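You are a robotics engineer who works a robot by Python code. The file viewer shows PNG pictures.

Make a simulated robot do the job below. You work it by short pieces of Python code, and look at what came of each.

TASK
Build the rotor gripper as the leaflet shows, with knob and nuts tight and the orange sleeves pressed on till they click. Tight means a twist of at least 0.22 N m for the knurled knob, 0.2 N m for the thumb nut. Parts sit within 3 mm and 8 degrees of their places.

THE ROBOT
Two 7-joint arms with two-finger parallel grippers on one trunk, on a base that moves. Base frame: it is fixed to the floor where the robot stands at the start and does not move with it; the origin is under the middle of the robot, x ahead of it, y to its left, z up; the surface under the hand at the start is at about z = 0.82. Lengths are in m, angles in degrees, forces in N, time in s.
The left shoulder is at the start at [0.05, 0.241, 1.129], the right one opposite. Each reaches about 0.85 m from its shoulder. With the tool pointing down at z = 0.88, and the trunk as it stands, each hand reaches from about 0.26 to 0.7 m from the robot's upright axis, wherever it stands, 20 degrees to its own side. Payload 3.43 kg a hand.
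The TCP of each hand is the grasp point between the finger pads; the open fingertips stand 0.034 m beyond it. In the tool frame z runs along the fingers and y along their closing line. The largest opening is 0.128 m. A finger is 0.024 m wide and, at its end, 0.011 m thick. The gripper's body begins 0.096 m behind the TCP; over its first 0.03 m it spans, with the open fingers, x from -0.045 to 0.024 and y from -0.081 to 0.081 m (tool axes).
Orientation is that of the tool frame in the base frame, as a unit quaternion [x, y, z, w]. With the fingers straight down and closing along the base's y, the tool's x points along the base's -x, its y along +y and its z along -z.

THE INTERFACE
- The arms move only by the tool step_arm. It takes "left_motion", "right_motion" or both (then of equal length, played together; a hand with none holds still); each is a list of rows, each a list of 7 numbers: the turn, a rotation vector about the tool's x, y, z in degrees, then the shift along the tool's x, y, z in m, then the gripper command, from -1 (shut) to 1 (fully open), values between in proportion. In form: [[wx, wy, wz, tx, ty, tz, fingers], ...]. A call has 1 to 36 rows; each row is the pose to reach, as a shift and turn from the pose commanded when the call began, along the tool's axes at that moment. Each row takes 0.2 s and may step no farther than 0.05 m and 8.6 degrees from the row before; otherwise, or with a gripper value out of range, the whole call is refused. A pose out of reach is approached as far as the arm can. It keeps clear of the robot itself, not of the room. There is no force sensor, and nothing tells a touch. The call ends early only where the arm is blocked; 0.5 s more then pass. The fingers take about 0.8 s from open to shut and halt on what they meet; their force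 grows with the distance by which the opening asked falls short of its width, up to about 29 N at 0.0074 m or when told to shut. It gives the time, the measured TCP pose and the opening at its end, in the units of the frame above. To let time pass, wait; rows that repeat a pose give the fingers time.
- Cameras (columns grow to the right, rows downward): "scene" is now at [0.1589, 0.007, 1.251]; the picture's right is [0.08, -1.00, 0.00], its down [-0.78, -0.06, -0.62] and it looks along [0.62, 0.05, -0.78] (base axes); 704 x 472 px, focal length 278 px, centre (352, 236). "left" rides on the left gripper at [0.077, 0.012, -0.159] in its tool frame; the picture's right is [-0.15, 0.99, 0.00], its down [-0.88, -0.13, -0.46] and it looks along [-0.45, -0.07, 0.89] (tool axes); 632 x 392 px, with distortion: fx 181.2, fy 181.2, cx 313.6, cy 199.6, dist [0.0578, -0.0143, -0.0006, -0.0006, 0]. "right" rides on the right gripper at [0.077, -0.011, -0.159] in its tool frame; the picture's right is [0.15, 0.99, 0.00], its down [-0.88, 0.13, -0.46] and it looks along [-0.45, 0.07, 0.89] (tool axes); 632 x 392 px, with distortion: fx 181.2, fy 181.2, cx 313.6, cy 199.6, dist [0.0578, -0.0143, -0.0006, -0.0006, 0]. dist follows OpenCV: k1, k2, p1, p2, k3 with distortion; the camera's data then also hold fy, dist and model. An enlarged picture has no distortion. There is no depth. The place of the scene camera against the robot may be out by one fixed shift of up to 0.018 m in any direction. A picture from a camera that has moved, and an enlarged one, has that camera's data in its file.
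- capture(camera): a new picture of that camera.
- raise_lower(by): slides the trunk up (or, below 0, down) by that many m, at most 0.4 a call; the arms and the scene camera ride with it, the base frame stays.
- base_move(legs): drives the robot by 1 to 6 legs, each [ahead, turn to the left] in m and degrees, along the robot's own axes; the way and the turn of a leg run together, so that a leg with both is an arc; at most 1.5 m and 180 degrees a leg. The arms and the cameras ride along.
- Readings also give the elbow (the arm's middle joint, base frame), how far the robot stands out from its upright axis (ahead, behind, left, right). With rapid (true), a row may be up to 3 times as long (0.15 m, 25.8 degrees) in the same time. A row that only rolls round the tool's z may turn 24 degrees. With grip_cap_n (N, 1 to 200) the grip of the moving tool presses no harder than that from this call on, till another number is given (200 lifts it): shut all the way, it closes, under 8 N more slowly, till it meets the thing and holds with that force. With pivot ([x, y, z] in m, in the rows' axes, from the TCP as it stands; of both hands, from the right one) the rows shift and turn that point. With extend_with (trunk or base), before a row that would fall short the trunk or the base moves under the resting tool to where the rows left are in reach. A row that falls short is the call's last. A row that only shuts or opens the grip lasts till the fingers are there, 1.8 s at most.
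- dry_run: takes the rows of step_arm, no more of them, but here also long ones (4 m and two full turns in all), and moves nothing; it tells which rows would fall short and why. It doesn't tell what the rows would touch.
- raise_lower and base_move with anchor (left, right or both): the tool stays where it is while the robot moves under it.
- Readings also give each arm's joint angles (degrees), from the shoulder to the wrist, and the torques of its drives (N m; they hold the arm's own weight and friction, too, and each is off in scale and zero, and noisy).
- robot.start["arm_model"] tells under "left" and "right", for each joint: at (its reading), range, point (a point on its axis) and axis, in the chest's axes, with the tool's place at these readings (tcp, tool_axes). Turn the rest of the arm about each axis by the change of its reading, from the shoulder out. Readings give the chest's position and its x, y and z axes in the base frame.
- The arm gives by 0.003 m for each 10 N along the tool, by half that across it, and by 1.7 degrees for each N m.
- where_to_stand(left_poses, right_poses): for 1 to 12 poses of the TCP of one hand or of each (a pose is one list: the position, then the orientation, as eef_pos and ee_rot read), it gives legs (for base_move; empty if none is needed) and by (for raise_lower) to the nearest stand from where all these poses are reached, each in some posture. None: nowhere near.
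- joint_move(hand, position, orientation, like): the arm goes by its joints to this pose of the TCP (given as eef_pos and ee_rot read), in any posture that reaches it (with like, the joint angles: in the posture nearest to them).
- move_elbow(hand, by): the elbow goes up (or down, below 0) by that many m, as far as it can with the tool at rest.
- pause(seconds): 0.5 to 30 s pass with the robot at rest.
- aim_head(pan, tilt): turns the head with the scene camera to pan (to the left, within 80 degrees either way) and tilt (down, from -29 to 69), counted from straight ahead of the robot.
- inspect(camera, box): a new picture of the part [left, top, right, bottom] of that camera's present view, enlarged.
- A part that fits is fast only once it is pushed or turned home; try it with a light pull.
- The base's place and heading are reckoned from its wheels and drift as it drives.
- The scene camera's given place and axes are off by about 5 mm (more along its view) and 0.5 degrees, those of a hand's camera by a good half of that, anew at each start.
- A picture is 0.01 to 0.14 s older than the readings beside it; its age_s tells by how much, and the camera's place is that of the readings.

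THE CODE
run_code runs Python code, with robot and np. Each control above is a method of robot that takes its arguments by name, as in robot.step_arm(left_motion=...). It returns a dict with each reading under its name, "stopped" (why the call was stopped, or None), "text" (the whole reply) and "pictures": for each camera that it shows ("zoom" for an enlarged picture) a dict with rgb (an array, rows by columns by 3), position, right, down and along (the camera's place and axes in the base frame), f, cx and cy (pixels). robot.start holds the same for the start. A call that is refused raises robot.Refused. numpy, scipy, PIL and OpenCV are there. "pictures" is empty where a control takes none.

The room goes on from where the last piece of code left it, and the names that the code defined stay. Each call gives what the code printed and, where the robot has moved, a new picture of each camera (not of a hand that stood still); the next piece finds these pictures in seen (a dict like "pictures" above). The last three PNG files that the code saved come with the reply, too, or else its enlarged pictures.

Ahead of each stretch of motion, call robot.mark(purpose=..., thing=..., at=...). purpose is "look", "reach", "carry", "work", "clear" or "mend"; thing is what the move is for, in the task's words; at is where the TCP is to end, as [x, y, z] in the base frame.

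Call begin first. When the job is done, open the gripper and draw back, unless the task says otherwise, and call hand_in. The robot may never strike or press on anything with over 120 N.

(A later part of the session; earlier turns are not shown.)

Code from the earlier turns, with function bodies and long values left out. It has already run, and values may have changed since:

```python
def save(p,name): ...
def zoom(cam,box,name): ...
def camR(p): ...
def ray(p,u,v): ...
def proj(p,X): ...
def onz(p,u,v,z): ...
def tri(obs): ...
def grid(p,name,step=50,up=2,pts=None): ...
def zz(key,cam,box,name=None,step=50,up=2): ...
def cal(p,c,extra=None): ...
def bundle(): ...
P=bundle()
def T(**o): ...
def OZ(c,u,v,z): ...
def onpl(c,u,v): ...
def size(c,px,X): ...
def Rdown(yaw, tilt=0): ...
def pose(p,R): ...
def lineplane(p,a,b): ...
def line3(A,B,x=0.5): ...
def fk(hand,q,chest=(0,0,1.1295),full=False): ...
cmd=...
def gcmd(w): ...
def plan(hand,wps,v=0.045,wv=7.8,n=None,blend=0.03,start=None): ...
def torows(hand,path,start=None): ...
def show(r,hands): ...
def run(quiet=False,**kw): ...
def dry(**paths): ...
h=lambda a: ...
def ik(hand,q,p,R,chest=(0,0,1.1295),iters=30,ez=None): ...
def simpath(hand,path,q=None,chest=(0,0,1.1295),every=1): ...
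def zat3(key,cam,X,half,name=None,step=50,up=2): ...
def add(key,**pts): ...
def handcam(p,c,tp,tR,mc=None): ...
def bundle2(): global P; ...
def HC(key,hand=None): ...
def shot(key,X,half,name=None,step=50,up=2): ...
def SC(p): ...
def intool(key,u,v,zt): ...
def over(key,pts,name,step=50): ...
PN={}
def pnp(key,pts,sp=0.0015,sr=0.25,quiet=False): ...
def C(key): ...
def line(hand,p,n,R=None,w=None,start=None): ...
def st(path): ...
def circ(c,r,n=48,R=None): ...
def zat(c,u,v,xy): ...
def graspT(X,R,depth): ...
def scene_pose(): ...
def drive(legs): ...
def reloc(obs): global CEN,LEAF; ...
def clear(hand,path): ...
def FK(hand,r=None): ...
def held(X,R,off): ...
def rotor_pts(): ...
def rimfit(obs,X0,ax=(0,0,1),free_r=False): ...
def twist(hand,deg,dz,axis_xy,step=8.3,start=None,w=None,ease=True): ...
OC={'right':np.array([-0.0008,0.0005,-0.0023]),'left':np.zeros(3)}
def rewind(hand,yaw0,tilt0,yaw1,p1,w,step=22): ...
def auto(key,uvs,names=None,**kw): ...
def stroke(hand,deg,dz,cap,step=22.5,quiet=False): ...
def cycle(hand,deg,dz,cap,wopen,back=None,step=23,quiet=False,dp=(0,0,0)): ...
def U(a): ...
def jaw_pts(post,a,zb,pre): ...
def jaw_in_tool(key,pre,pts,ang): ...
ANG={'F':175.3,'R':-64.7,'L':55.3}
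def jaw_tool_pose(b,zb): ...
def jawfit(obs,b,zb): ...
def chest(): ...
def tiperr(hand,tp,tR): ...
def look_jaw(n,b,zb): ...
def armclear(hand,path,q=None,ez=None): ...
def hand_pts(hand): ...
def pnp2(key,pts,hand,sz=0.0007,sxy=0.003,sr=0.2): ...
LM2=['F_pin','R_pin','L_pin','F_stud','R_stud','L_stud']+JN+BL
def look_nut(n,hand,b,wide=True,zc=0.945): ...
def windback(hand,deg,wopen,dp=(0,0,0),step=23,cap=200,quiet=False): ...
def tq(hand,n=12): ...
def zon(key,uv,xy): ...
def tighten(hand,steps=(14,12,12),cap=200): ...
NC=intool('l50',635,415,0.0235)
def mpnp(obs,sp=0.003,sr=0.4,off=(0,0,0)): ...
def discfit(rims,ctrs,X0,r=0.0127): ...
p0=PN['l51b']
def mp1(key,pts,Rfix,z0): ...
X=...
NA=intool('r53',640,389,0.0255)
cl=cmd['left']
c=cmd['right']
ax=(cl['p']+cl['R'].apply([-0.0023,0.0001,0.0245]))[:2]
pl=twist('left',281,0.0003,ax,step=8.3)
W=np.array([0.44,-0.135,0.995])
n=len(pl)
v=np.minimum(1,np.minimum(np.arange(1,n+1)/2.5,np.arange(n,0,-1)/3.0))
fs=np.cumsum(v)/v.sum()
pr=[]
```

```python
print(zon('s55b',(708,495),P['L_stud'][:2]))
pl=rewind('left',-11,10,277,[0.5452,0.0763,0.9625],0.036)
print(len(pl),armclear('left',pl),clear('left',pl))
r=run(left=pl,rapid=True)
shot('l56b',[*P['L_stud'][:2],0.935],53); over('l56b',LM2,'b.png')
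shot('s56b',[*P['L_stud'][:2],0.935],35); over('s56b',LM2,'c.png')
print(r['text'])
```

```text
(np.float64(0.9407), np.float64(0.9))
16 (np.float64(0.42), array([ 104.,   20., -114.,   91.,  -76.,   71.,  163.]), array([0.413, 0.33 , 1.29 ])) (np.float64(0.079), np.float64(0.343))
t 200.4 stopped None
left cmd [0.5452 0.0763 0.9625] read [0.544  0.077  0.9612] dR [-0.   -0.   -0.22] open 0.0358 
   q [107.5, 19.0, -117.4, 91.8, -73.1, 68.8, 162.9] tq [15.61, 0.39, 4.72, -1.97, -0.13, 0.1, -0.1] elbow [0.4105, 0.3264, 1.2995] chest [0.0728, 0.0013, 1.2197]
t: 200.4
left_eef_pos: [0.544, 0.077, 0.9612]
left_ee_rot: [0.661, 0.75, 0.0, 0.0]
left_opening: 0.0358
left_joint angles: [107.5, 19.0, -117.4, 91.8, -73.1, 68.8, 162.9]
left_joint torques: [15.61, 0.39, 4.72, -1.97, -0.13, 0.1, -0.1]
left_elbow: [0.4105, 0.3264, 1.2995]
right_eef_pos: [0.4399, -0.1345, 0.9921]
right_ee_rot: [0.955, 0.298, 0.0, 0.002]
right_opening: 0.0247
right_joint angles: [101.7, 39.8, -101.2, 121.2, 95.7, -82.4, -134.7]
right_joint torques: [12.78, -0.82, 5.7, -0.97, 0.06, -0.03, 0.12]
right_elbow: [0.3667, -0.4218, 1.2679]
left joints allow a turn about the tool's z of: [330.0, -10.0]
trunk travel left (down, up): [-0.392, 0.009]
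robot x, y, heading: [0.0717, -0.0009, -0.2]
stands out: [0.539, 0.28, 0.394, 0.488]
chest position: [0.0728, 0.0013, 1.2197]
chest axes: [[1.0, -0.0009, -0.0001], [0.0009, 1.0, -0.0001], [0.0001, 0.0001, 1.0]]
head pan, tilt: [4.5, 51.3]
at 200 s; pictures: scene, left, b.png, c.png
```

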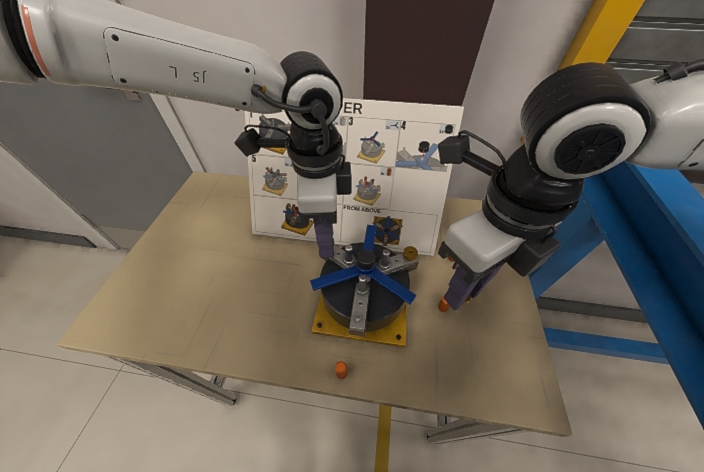

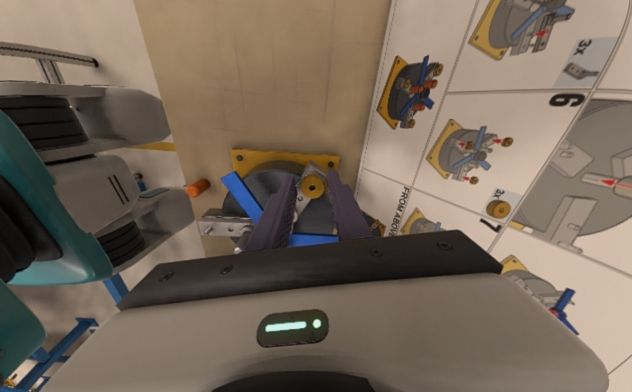

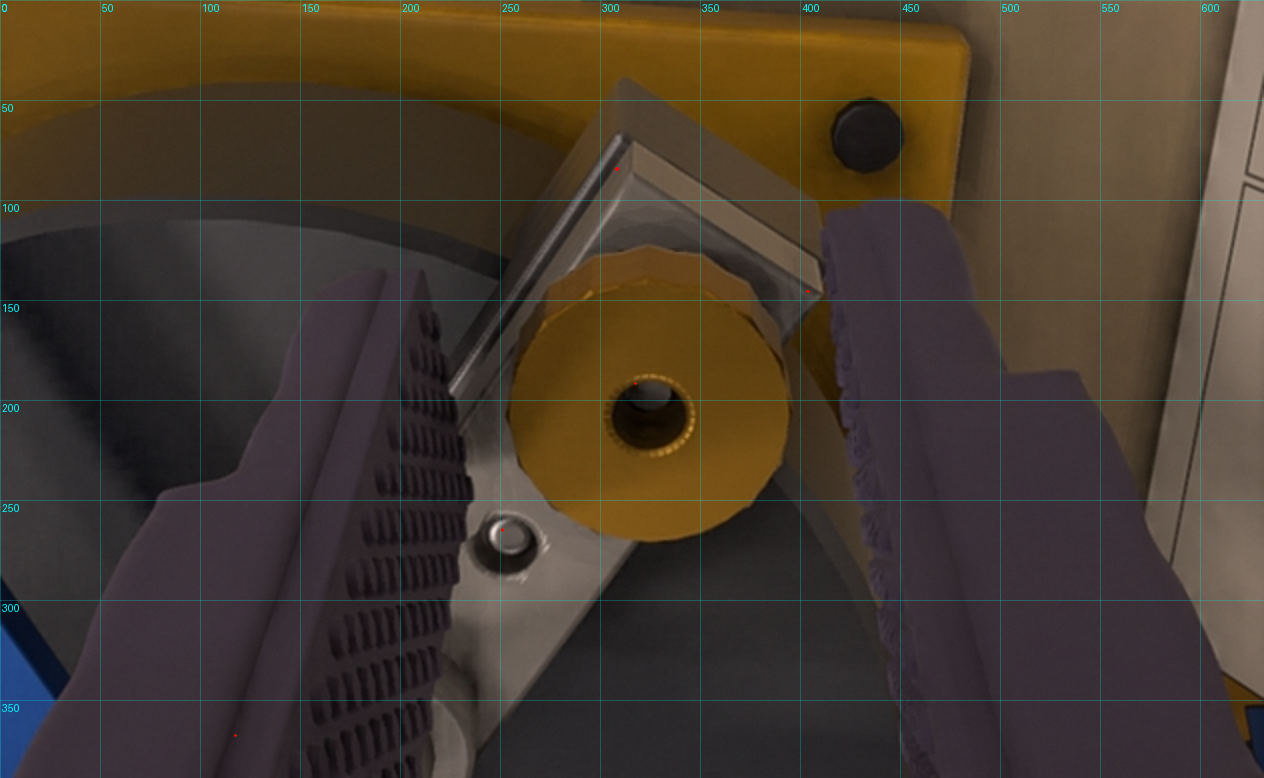

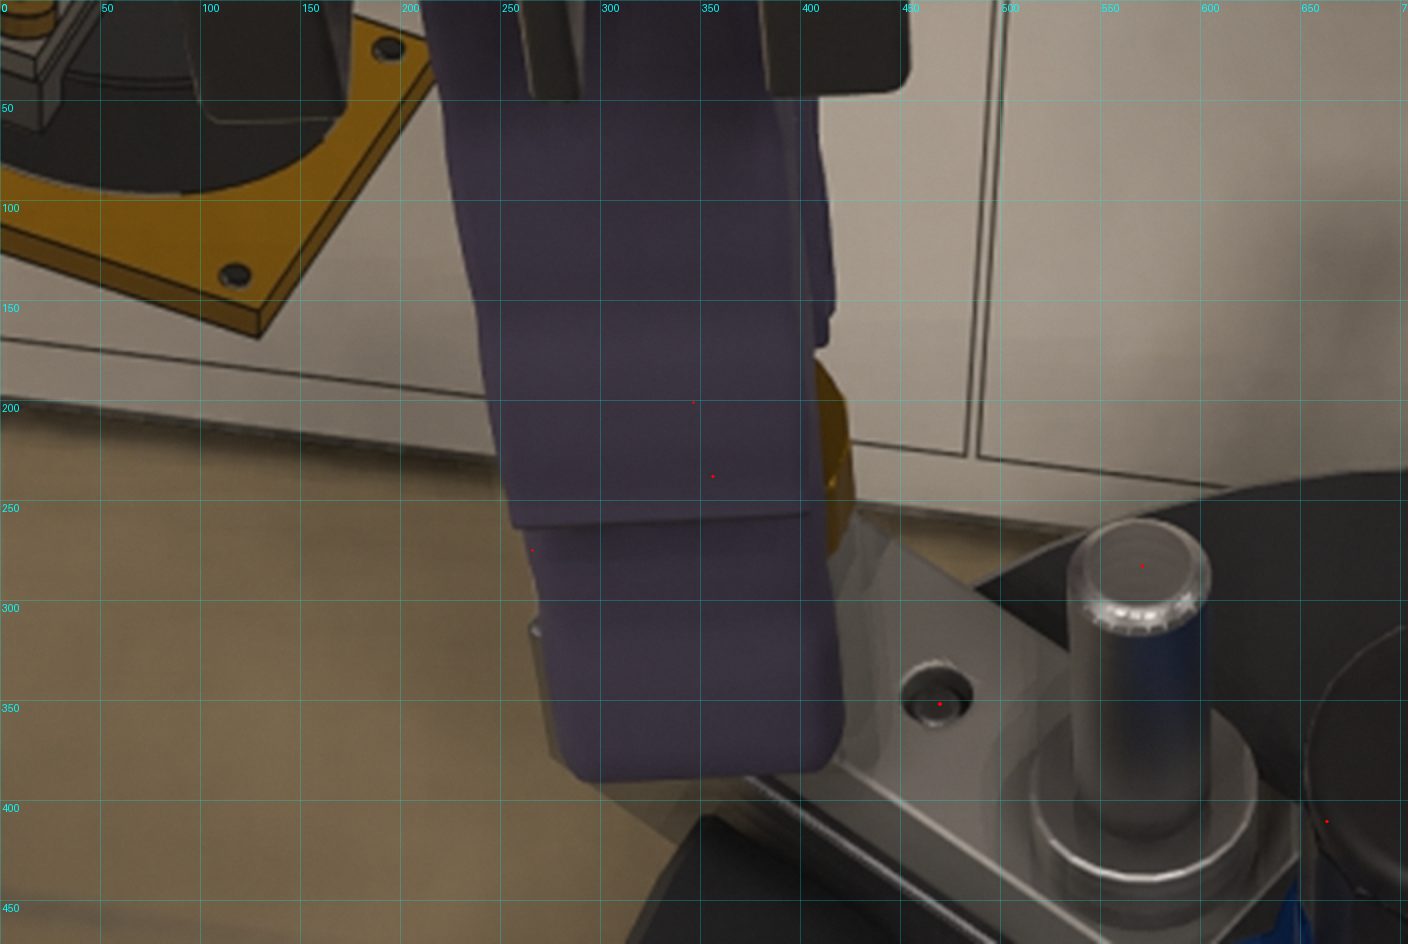

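```python
print(intool('l56b',650,415,0.021))
r=stroke('left',325,0.0009,18,step=23.2)
for i in range(2):
    if r['left_joint torques'][6]<-0.2 or r['stopped']: break
    r=cycle('left',325,0.0009,18,0.035,dp=(0,0,0.0008),step=23.3)
shot('l57b',[*P['L_stud'][:2],0.935],53); over('l57b',LM2,'b.png')
shot('s57b',[*P['L_stud'][:2],0.935],35); over('s57b',LM2,'c.png')
```

```text
[-0.0003  0.0007  0.021 ]
t 205.0 stopped None
left cmd [0.5452 0.0763 0.9616] read [0.5445 0.0765 0.9619] dR [-0.05 -0.1  -0.1 ] open 0.0252 
   q [94.7, 23.0, -100.7, 91.8, -85.8, 80.9, -159.9] tq [15.54, 1.56, 4.43, -0.83, -0.24, 0.7, -0.11] elbow [0.4146, 0.3464, 1.2425] chest [0.0729, 0.0011, 1.2217]
t 213.4 stopped None
left cmd [0.5452 0.0763 0.9615] read [0.5446 0.0763 0.9617] dR [ 0.06 -0.15  0.16] open 0.0247 
   q [94.5, 22.9, -100.9, 91.7, -86.1, 80.7, -160.1] tq [15.54, 2.25, 4.64, -0.44, -0.37, 0.63, -0.1] elbow [0.4173, 0.3438, 1.2441] chest [0.0717, 0.0003, 1.2236]
t 222.0 stopped None
left cmd [0.5452 0.0763 0.9614] read [0.5445 0.0764 0.9616] dR [-0.06  0.15 -0.2 ] open 0.0247 
   q [95.1, 22.8, -100.9, 91.6, -85.5, 81.1, -159.9] tq [15.23, 0.54, 4.96, -0.21, -0.09, 0.12, -0.05] elbow [0.4144, 0.3411, 1.2439] chest [0.0719, 0.0011, 1.2197]
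at 222 s; pictures: scene, left, b.png, c.png
```

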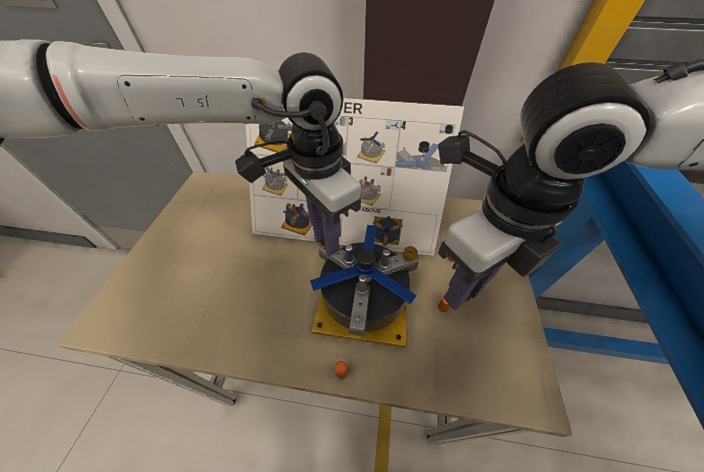

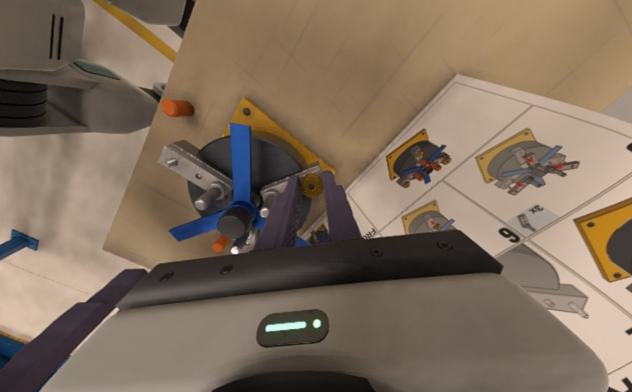

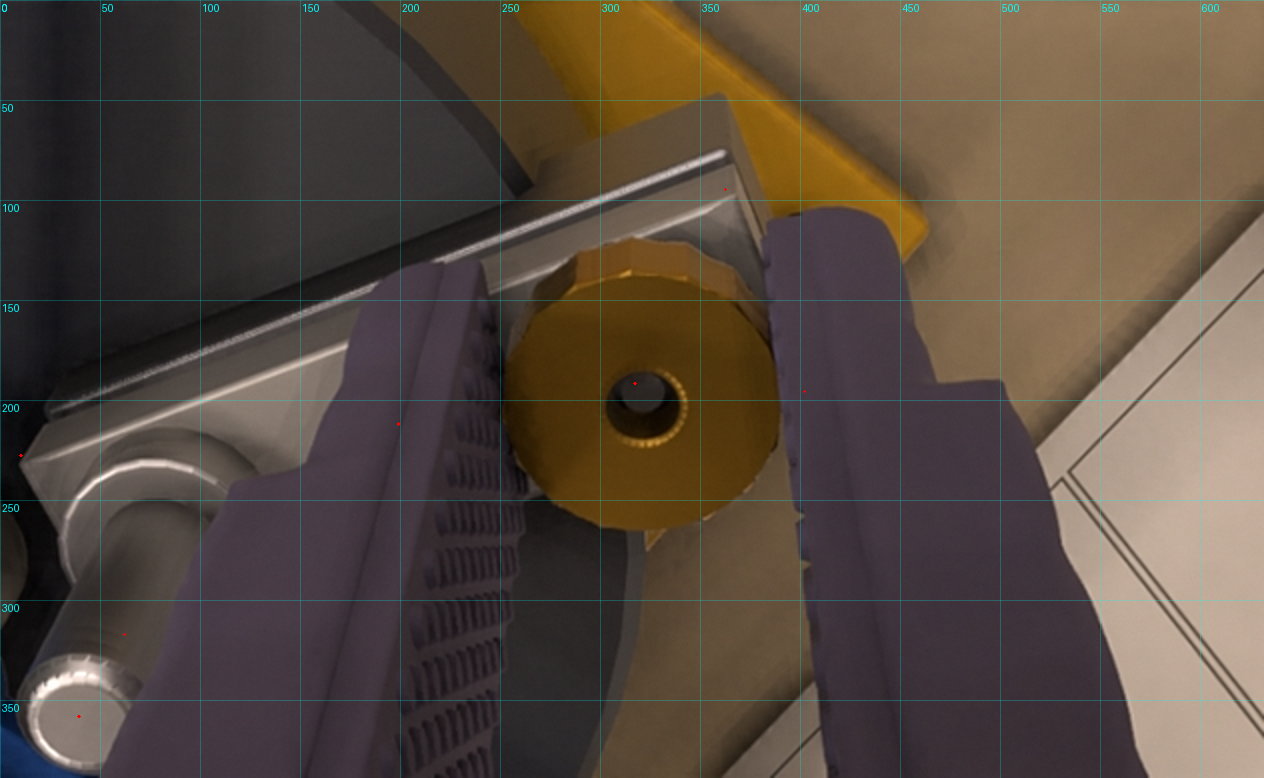

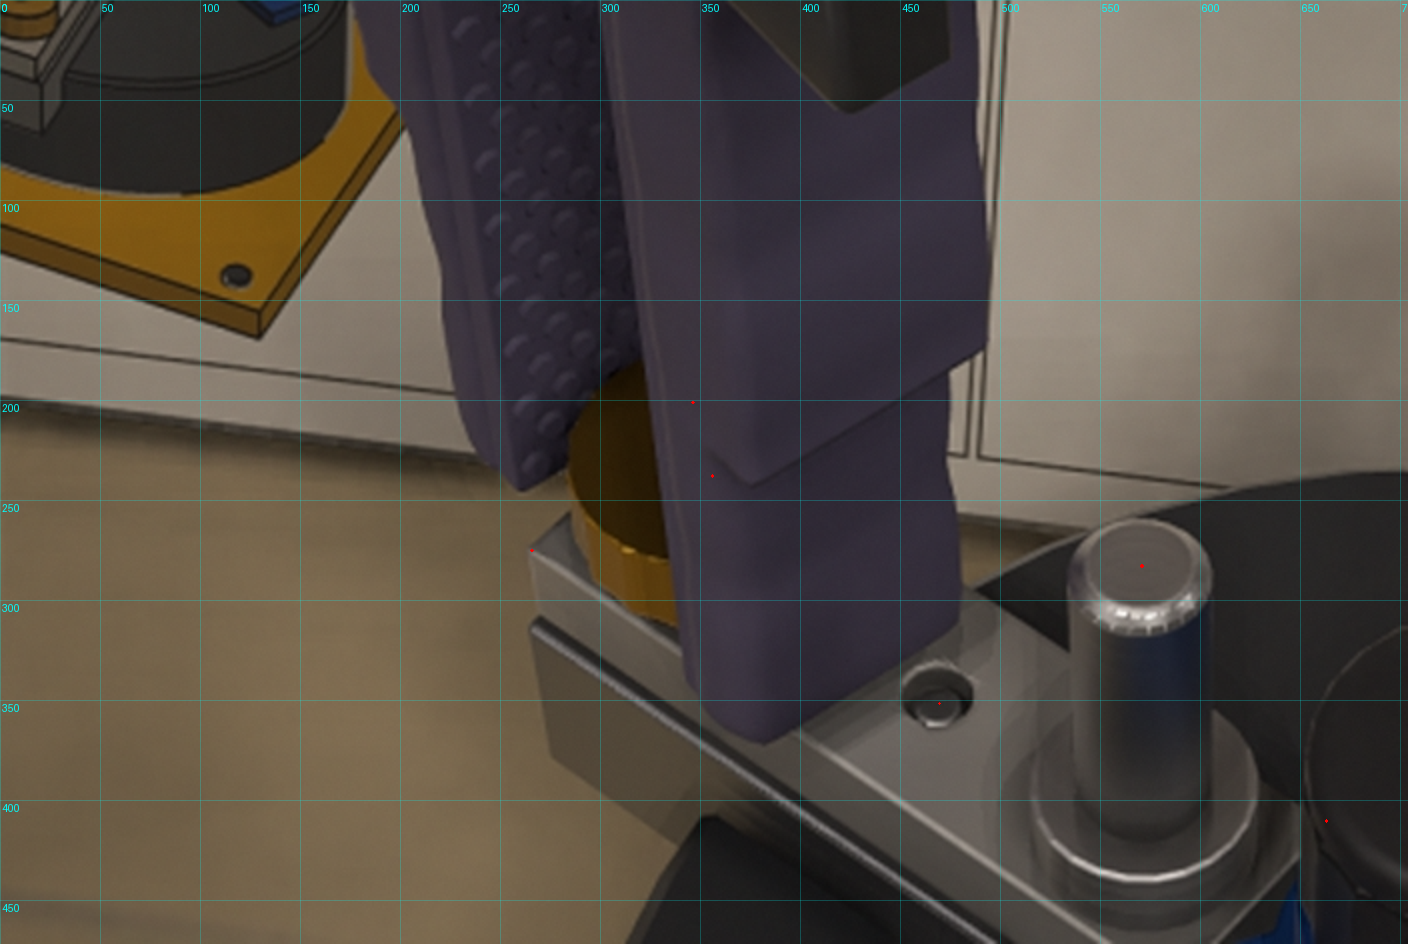

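```python
r=windback('left',300,0.035,dp=(0,0,0.0003))
def finish(hand,piece,nmax,thr,base):
    sg=1 if hand=='right' else -1
    for i in range(nmax):
        c=cmd[hand]; pr=[(c['p'],c['R'],0.0)] if c['w']>0 else []
        pr+=twist(hand,piece,piece/360*0.001,c['p'][:2],step=15,start=st(pr) if pr else None,ease=False)
        r=run(**{hand:pr},grip_cap_n=200,quiet=True); t7=r[hand+'_joint torques'][6]
        print('t',r['t'],'j7',r[hand+'_joint angles'][6],'tq7',t7,'open',r[hand+'_opening'])
        if sg*(t7-base)>thr or r['stopped']: break
    return r
r=finish('left',70,4,0.12,-0.08)
shot('l58b',[*P['L_stud'][:2],0.935],53); over('l58b',LM2,'b.png')
shot('s58b',[*P['L_stud'][:2],0.935],35); over('s58b',LM2,'c.png')
```

```text
(np.float64(0.44), array([ 104.,   20., -113.,   91.,  -77.,   72.,  139.]), array([0.413, 0.332, 1.284])) (np.float64(0.079), np.float64(0.349))
t 226.2 stopped None
left cmd [0.5452 0.0763 0.9617] read [0.5443 0.0763 0.9618] dR [-0.07  0.09 -0.18] open 0.035 
   q [104.0, 20.1, -113.6, 91.7, -76.8, 71.5, 139.0] tq [16.05, 0.53, 4.79, -1.12, -0.15, 0.11, -0.1] elbow [0.412, 0.33, 1.2876] chest [0.0717, 0.0007, 1.223]
t 228.4 j7 69.4 tq7 -0.11 open 0.0248
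t 229.8 j7 -0.6 tq7 -0.09 open 0.0248
t 231.2 j7 -69.8 tq7 -0.33 open 0.0251
at 231 s; pictures: scene, left, b.png, c.png
```

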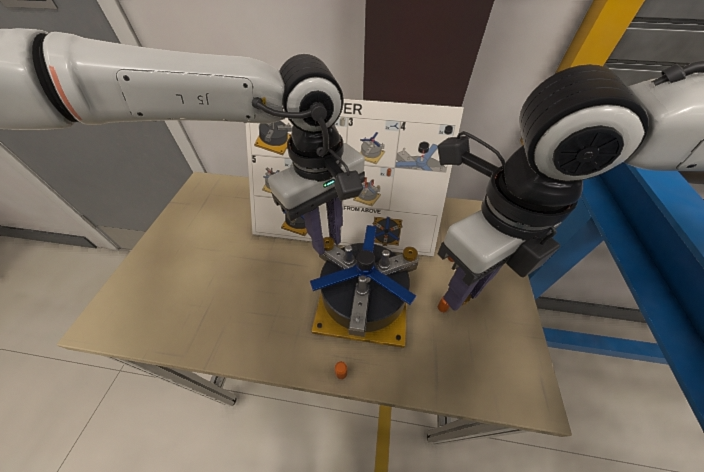

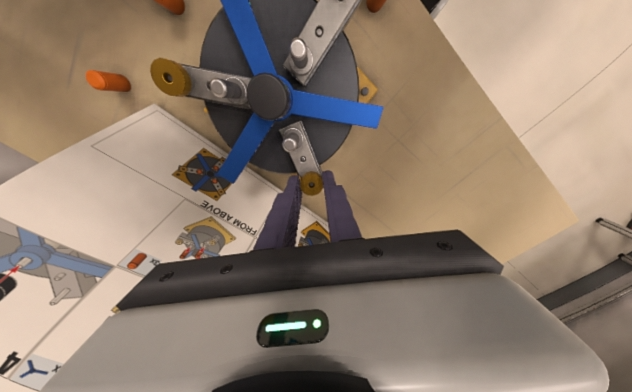

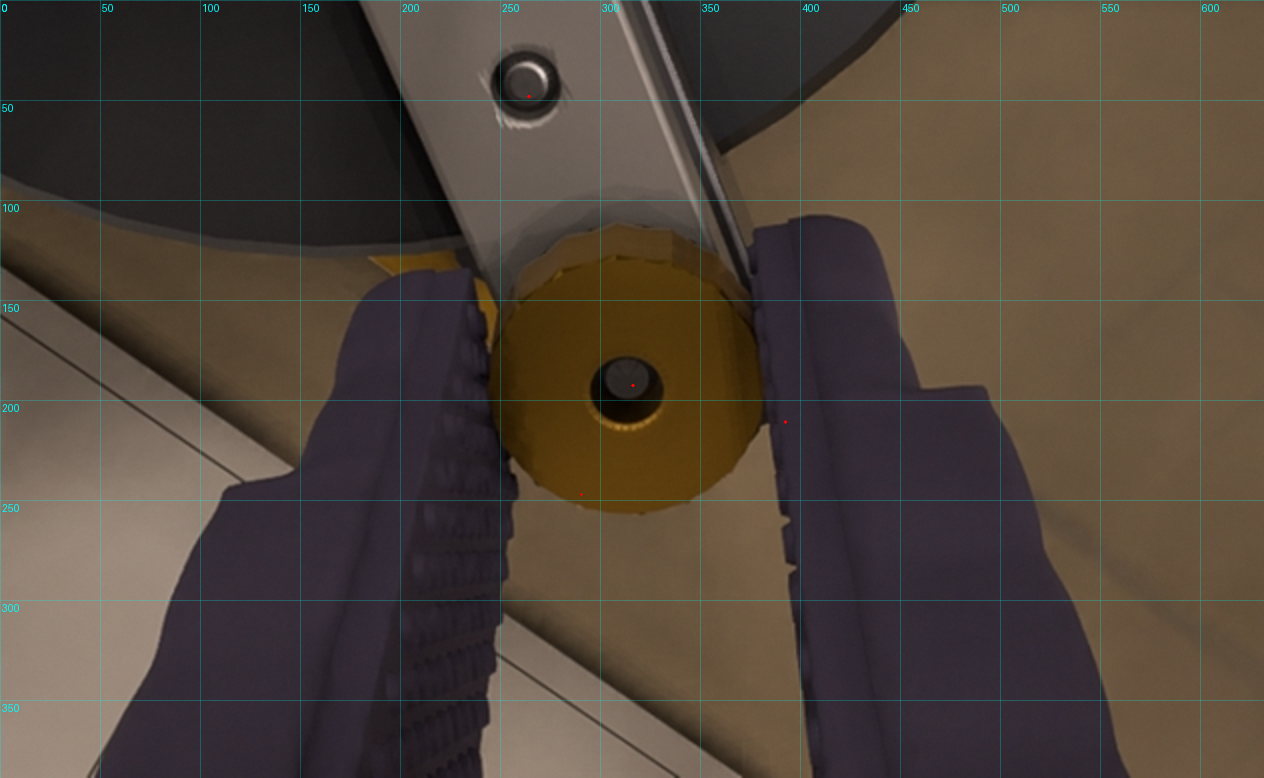

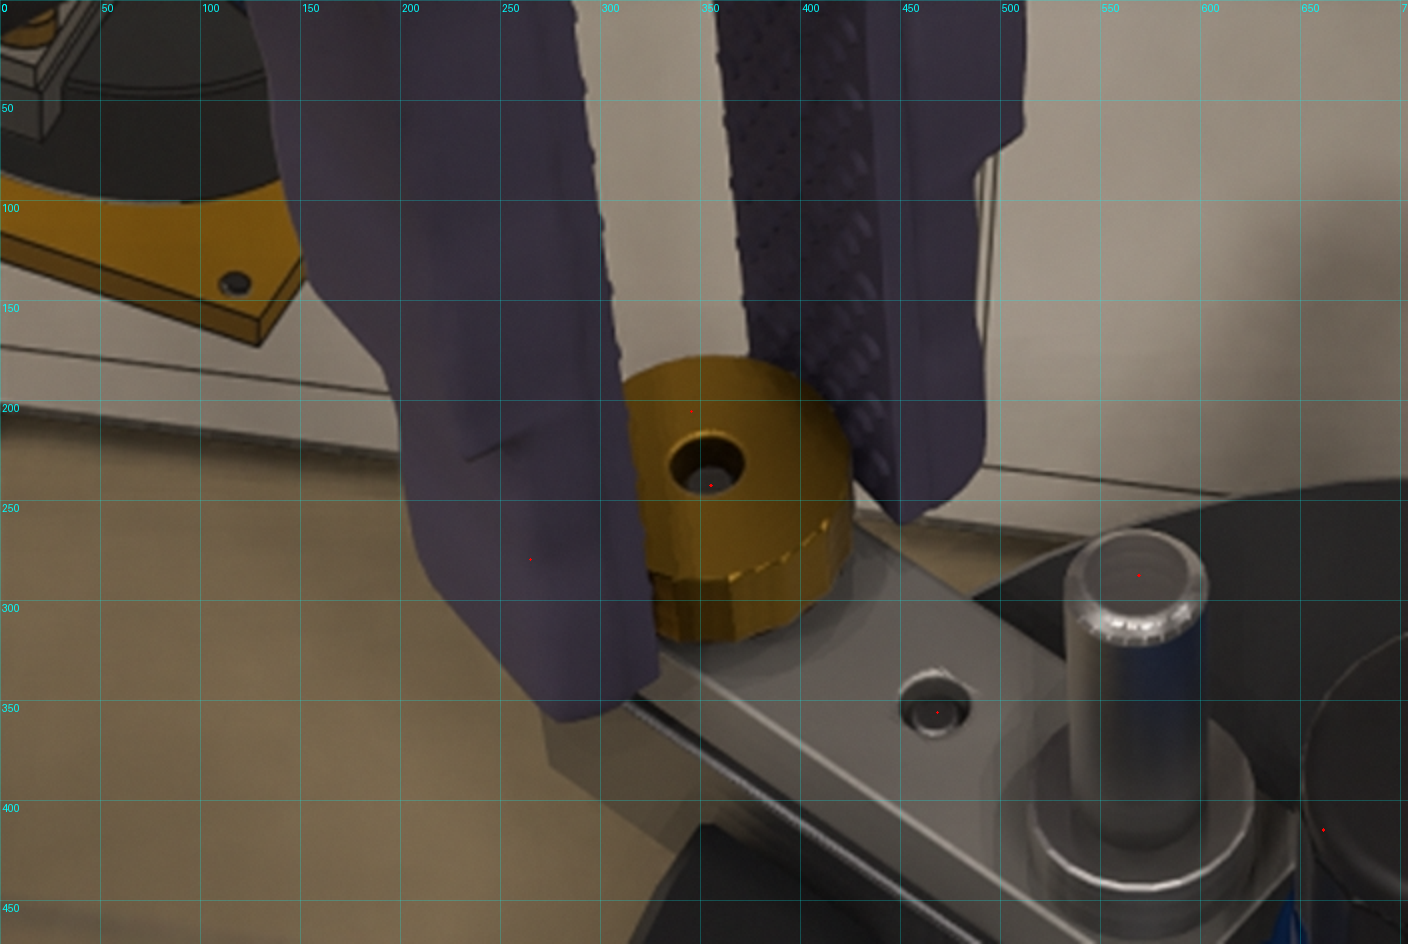

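```python
print(zon('s58b',(707,463),P['L_stud'][:2]))
for d in (13,13):
    c=cmd['left']; r=run(left=twist('left',d,0,c['p'][:2],step=4.5,ease=False),quiet=True)
    print(r['t'],r['left_joint angles'][6],r['left_joint torques'][6],r['left_opening'])
shot('s59b',[*P['L_stud'][:2],0.935],35); over('s59b',LM2,'c.png')
```

```text
(np.float64(0.9373), np.float64(1.4))
232.1 -82.8 -0.28 0.0246
233.2 -95.8 -0.28 0.0249
at 233 s; pictures: scene, left, c.png
```

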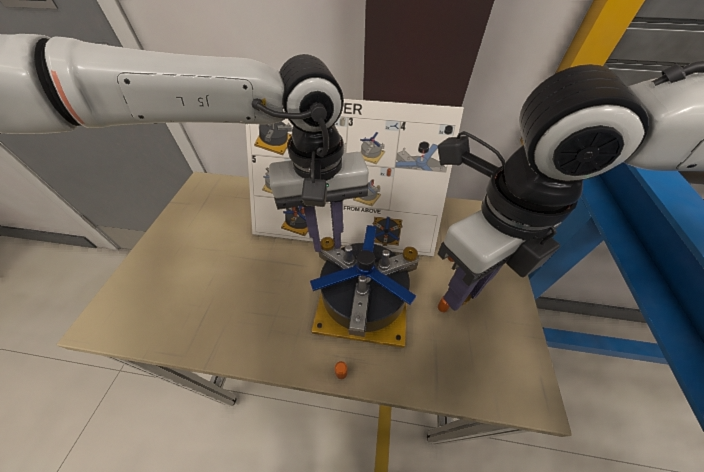

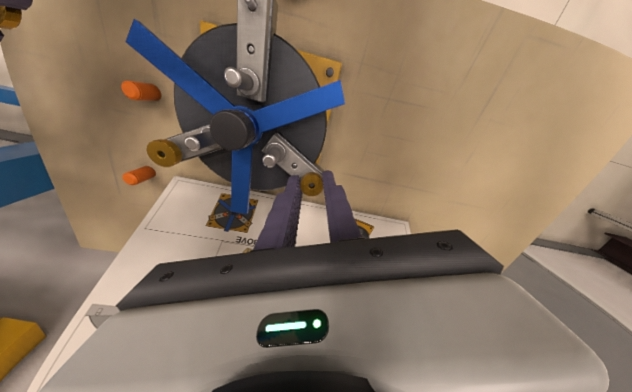

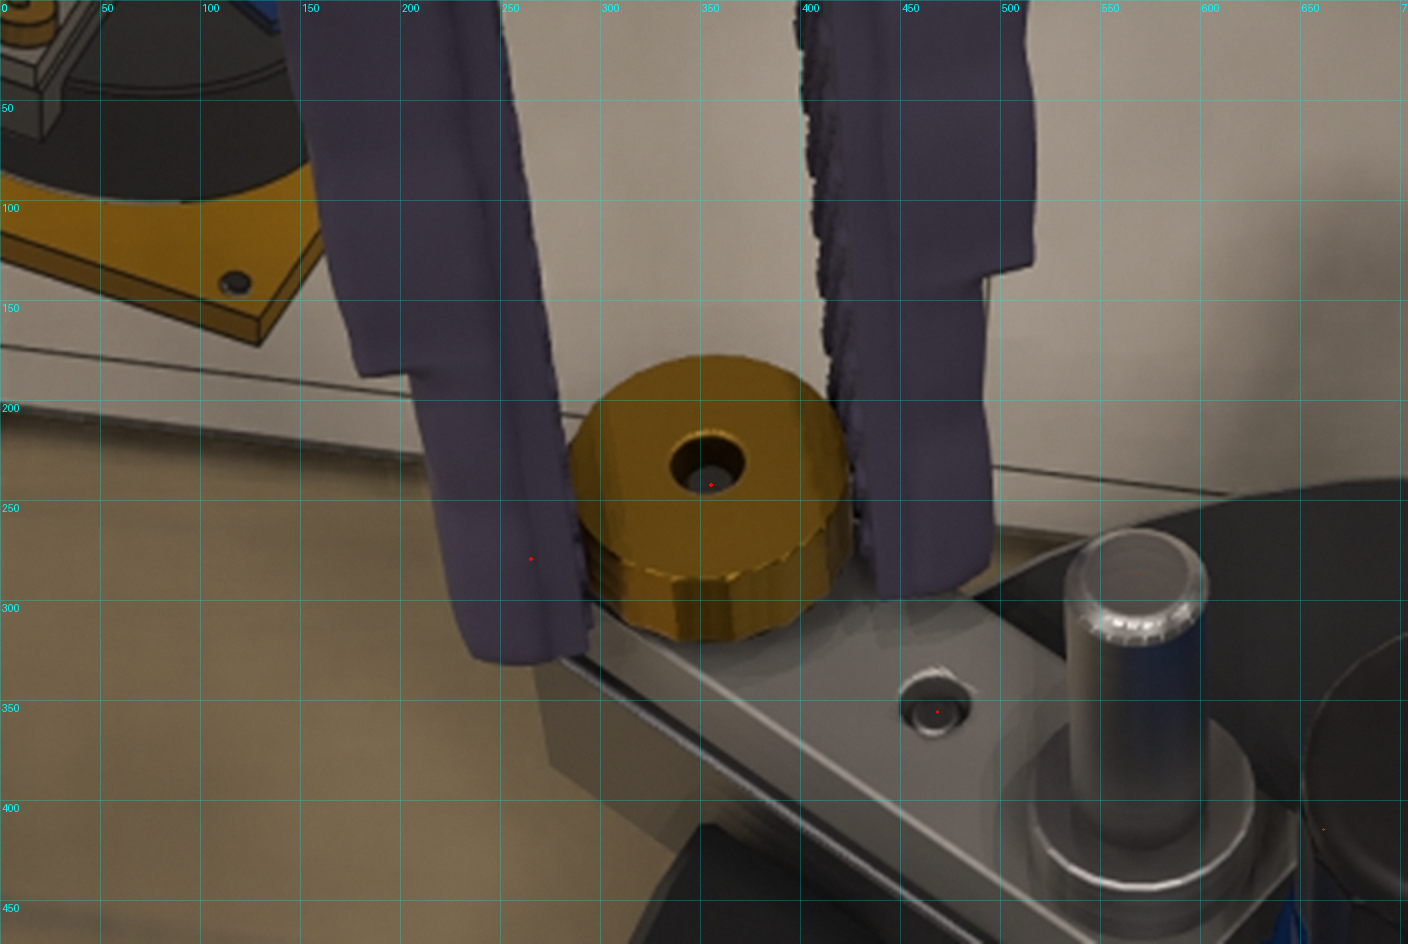

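```python
for i in range(4):
    r=robot.pause(seconds=0.5); print(r['t'],r['left_joint angles'][6],r['left_joint torques'],r['right_joint torques'][6],r['left_opening'])
```

```text
233.7 -95.9 [15.59, 2.1, 4.43, -0.08, -0.23, 0.54, -0.17] 0.15 0.0249
234.2 -96.0 [15.86, 1.12, 4.18, -0.67, -0.17, 0.85, -0.11] 0.12 0.0249
234.7 -96.0 [15.54, 1.79, 4.44, -0.51, -0.15, 0.66, -0.16] 0.07 0.0249
235.2 -96.0 [15.45, 1.84, 4.42, -0.87, -0.08, 0.75, -0.16] 0.07 0.0249
at 235 s; pictures: scene
```

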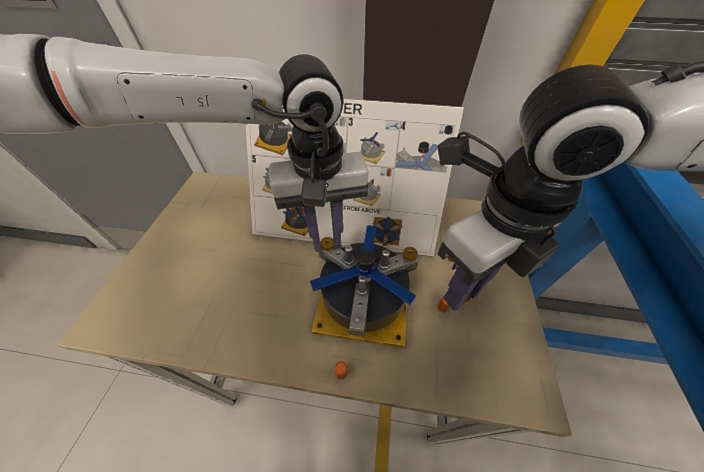

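```python
cl=cmd['left']; c=cmd['right']
WL=np.array([0.42,0.245,1.0])
pl=[(cl['p'],cl['R'],0.038)]
pl+=plan('left',[(cl['p']+[0,0.0,0.035],None,None),(WL,Rdown(0),None)],v=0.04,blend=0.012,start=st(pl),n=11)
pF=held([*P['F_stud'][:2],0.953],c['R'],NA)-OC['right']
pr=[(c['p'],c['R'],0.0)]*4+plan('right',[([pF[0]-0.002,pF[1]-0.03,0.997],None,None),(pF+[0,0,0.008],None,None),(pF,None,None)],v=0.035,blend=0.012,n=9)
for a,b in zip(pl,pr): print(a[0].round(3),b[0].round(3))
print(armclear('right',pr),clear('right',pr),armclear('left',pl),clear('left',pl))
tw=twist('right',290,0,pF[:2],start=st(pr)); print(armclear('right',pr+tw))
dry(left=pl,right=pr)
```

```text
[0.545 0.076 0.961] [ 0.44  -0.135  0.995]
[0.545 0.076 0.972] [ 0.44  -0.135  0.995]
[0.544 0.078 0.991] [ 0.44  -0.135  0.995]
[0.531 0.095 0.997] [ 0.44  -0.135  0.995]
[0.515 0.117 0.997] [ 0.438 -0.126  0.995]
[0.499 0.138 0.998] [ 0.433 -0.109  0.995]
[0.484 0.159 0.998] [ 0.427 -0.088  0.996]
[0.468 0.181 0.999] [ 0.421 -0.066  0.996]
[0.452 0.202 0.999] [ 0.415 -0.045  0.997]
[0.436 0.224 1.   ] [ 0.409 -0.023  0.997]
[0.425 0.238 1.   ] [ 0.409 -0.002  0.993]
[0.42  0.245 1.   ] [0.409 0.01  0.987]
(np.float64(0.123), array([  99.,   12.,  -99.,  110.,   96.,  -80., -118.]), array([ 0.427, -0.284,  1.268])) (np.float64(0.181), np.float64(0.164)) (np.float64(0.44), array([ 104.,   63., -103.,  129.,  -85.,   86., -115.]), array([0.278, 0.509, 1.257])) (np.float64(0.095), np.float64(0.378))
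(np.float64(0.123), array([ 115.,    7., -114.,  110.,  109.,  -63.,  168.]), array([ 0.406, -0.259,  1.347]))
every row is in reach
at 235 s; pictures: scene
```

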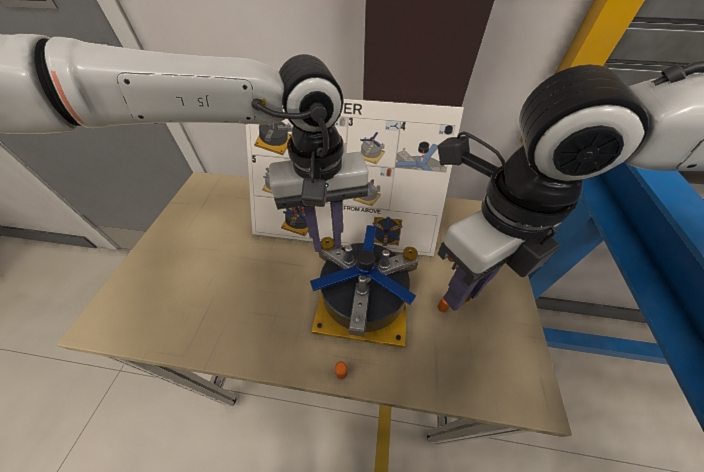

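```python
robot.mark(purpose='carry',thing='thumb nut',at=pF.round(4).tolist())
r=run(left=pl,right=pr)
shot('r60',P['F_stud']-0.05*U(ANG['F'])+[0,0,-0.01],125); over('r60',LM2,'a.png')
shot('s60',[*P['F_stud'][:2],0.945],45); over('s60',LM2,'b.png')
shot('r60b',[*P['F_stud'][:2],0.945],53); over('r60b',LM2,'c.png')
```

```text
t 238.4 stopped None
left cmd [0.42  0.245 1.   ] read [0.4191 0.2451 0.9999] dR [-0.11 -0.11 -0.11] open 0.0377 
   q [104.6, 63.0, -103.7, 129.5, -85.5, 85.4, -114.2] tq [9.89, -1.45, 4.13, -0.76, -0.06, 0.11, 0.0] elbow [0.2773, 0.5108, 1.2597] chest [0.073, 0.0003, 1.2228]
right cmd [0.4095 0.0119 0.981 ] read [0.41   0.0128 0.9767] dR [-0.33 -0.1   0.34] open 0.0247 
   q [98.2, 11.4, -99.5, 109.9, 94.9, -80.1, -117.4] tq [13.69, 0.3, 6.1, -0.47, -0.09, 0.09, 0.14] elbow [0.4274, -0.2833, 1.265] chest [0.073, 0.0003, 1.2228]
at 238 s; pictures: scene, right, left, a.png, b.png, c.png
```

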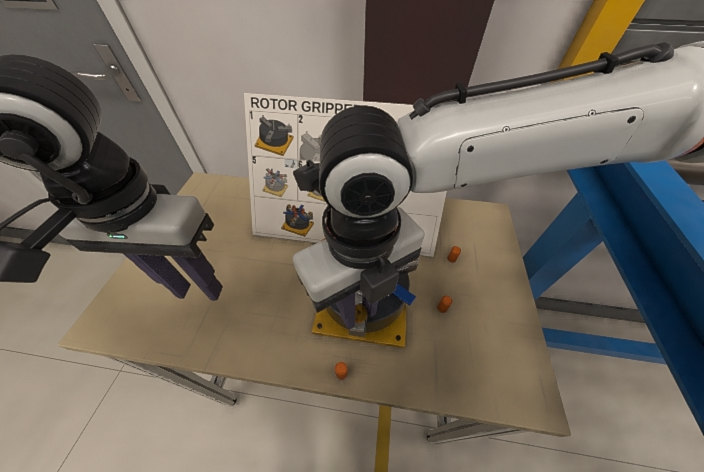

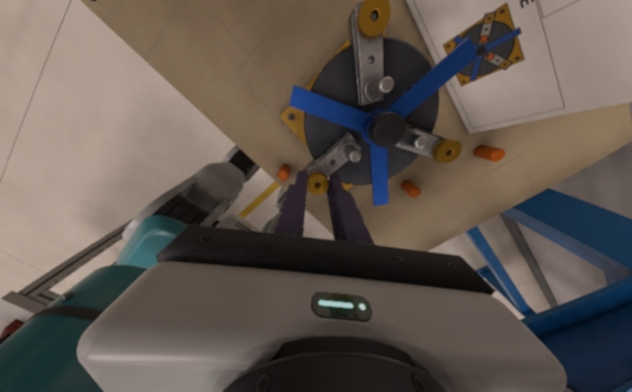

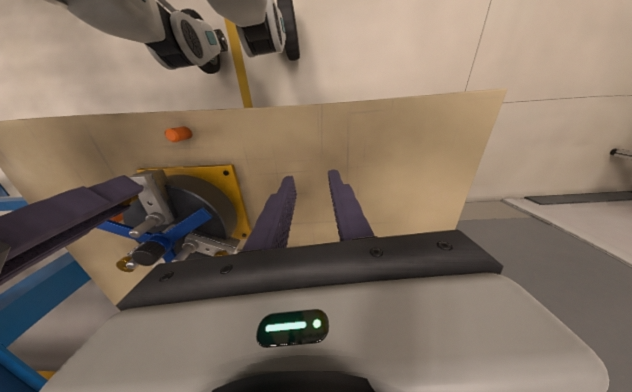

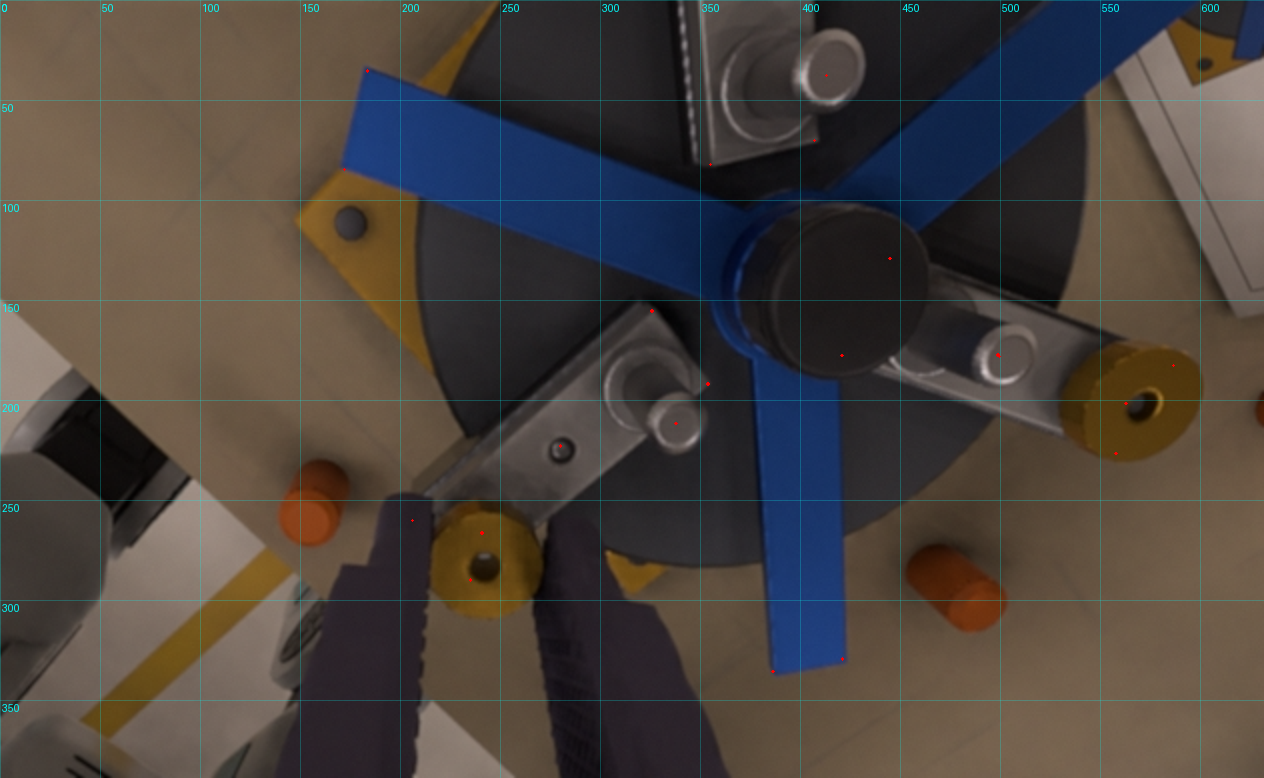

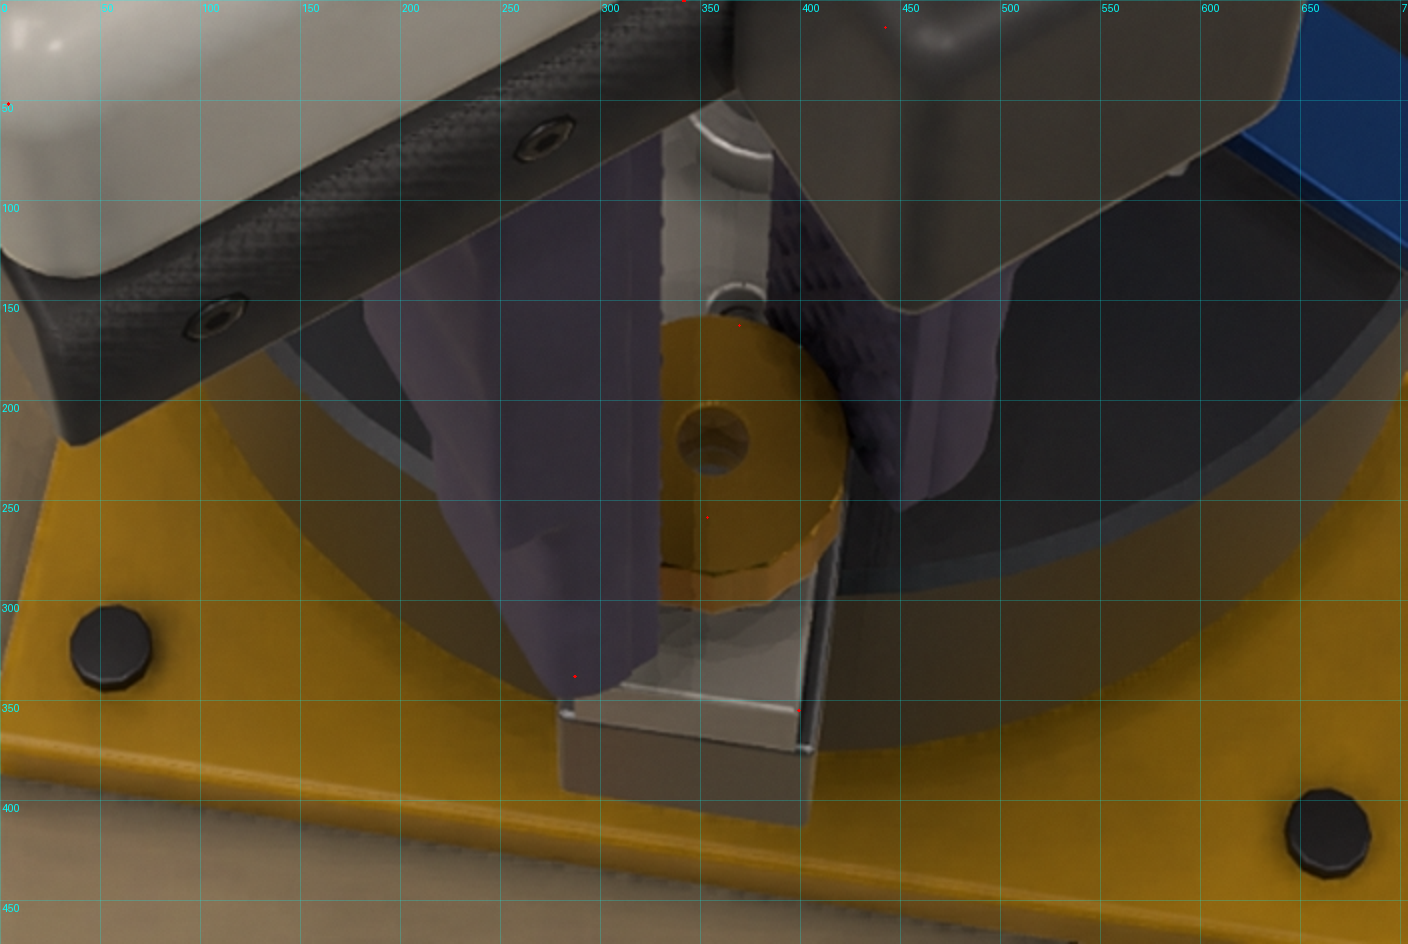

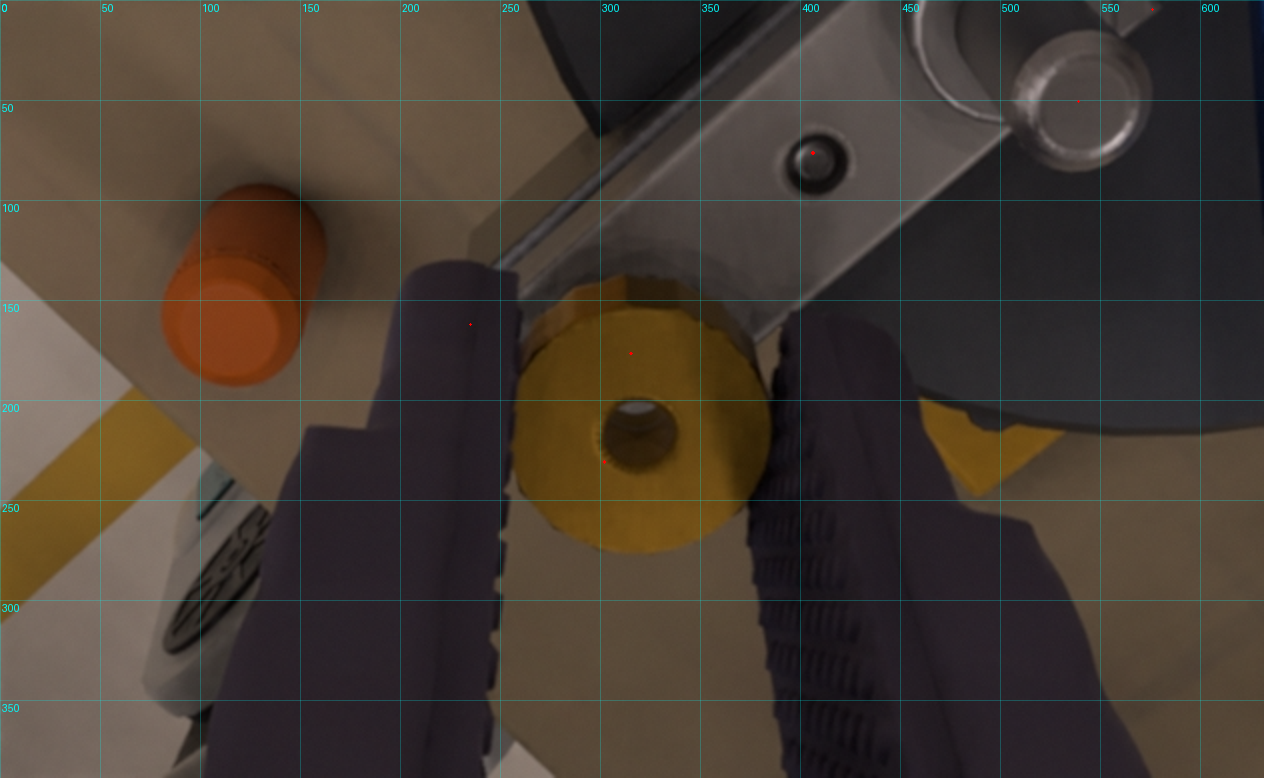

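```python
mpnp({'r60':{'bl_am':(364,67),'bl_ap':(341,168),'JL_post':(832,67),'JR_post':(1006,356),'bl_bm':(773,675),'bl_bp':(846,663),'scrL':(351,223),'JL_ip':(709,165)},'r60b':{'JF_post':(1086,106),'JF_h1':(817,163),'slF':(228,328)}},off=OC['right'])
X,e=T(r60b=(639,436),s60=(713,438)); print(X,e,'err mm',(X[:2]-P['F_stud'][:2])*1000, 'by tool',PN['r60b'][0]+PN['r60b'][1].apply(intool('r60b',639,436,0.0255)))
print(OZ('s60',713,438,0.9525))
```

```text
tool off cmd mm [-0.35 -0.41 -3.14] deg [-0.03 -0.34 -0.05] res [0.5, 0.3, -0.0, -0.6, -0.9, 3.3, 0.1, 0.1, 2.6, 0.6, 0.4, -0.2, -1.0, 0.3, 2.4, -1.9, -0.6, -0.8, -1.4, 0.9, -0.0, -1.5]
[0.4097 0.012  0.9533] [0.2, 0.2] err mm [-0.0559 -0.4386] by tool [0.4095 0.0115 0.9524]
[0.41   0.0122 0.9525]
at 238 s; pictures: none, as the robot has not moved
```

```python
c=cmd['right']
robot.mark(purpose='work',thing='thumb nut',at=(c['p']+[0,0,-0.014]).round(4).tolist())
r=run(right=line('right',c['p']+[0.0001,0.0004,-0.009],4))
if r['right_joint torques'][0]>12.3:
    r=run(right=line('right',cmd['right']['p']+[0,0,-0.0048],3))
shot('s61',[*P['F_stud'][:2],0.945],45); over('s61',LM2,'b.png')
shot('r61b',[*P['F_stud'][:2],0.945],53); over('r61b',LM2,'c.png')
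```

```text
t 239.6 stopped None
right cmd [0.4096 0.0123 0.972 ] read [0.4108 0.0114 0.9694] dR [-0.22 -0.07  0.34] open 0.0247 
   q [97.3, 11.4, -100.3, 109.8, 93.7, -79.5, -117.4] tq [13.3, 0.03, 5.73, -0.8, -0.07, -0.03, 0.1] elbow [0.4286, -0.2807, 1.2613] chest [0.0729, 0.0004, 1.2228]
t 240.3 stopped None
right cmd [0.4096 0.0123 0.9672] read [0.4089 0.0117 0.9651] dR [-0.22 -0.07  0.34] open 0.0247 
   q [97.0, 11.3, -100.6, 109.8, 93.3, -79.2, -117.2] tq [12.25, -0.73, 4.93, -0.76, 0.1, 0.02, 0.02] elbow [0.4257, -0.2812, 1.2591] chest [0.0728, 0.0004, 1.2229]
at 240 s; pictures: scene, right, b.png, c.png
```

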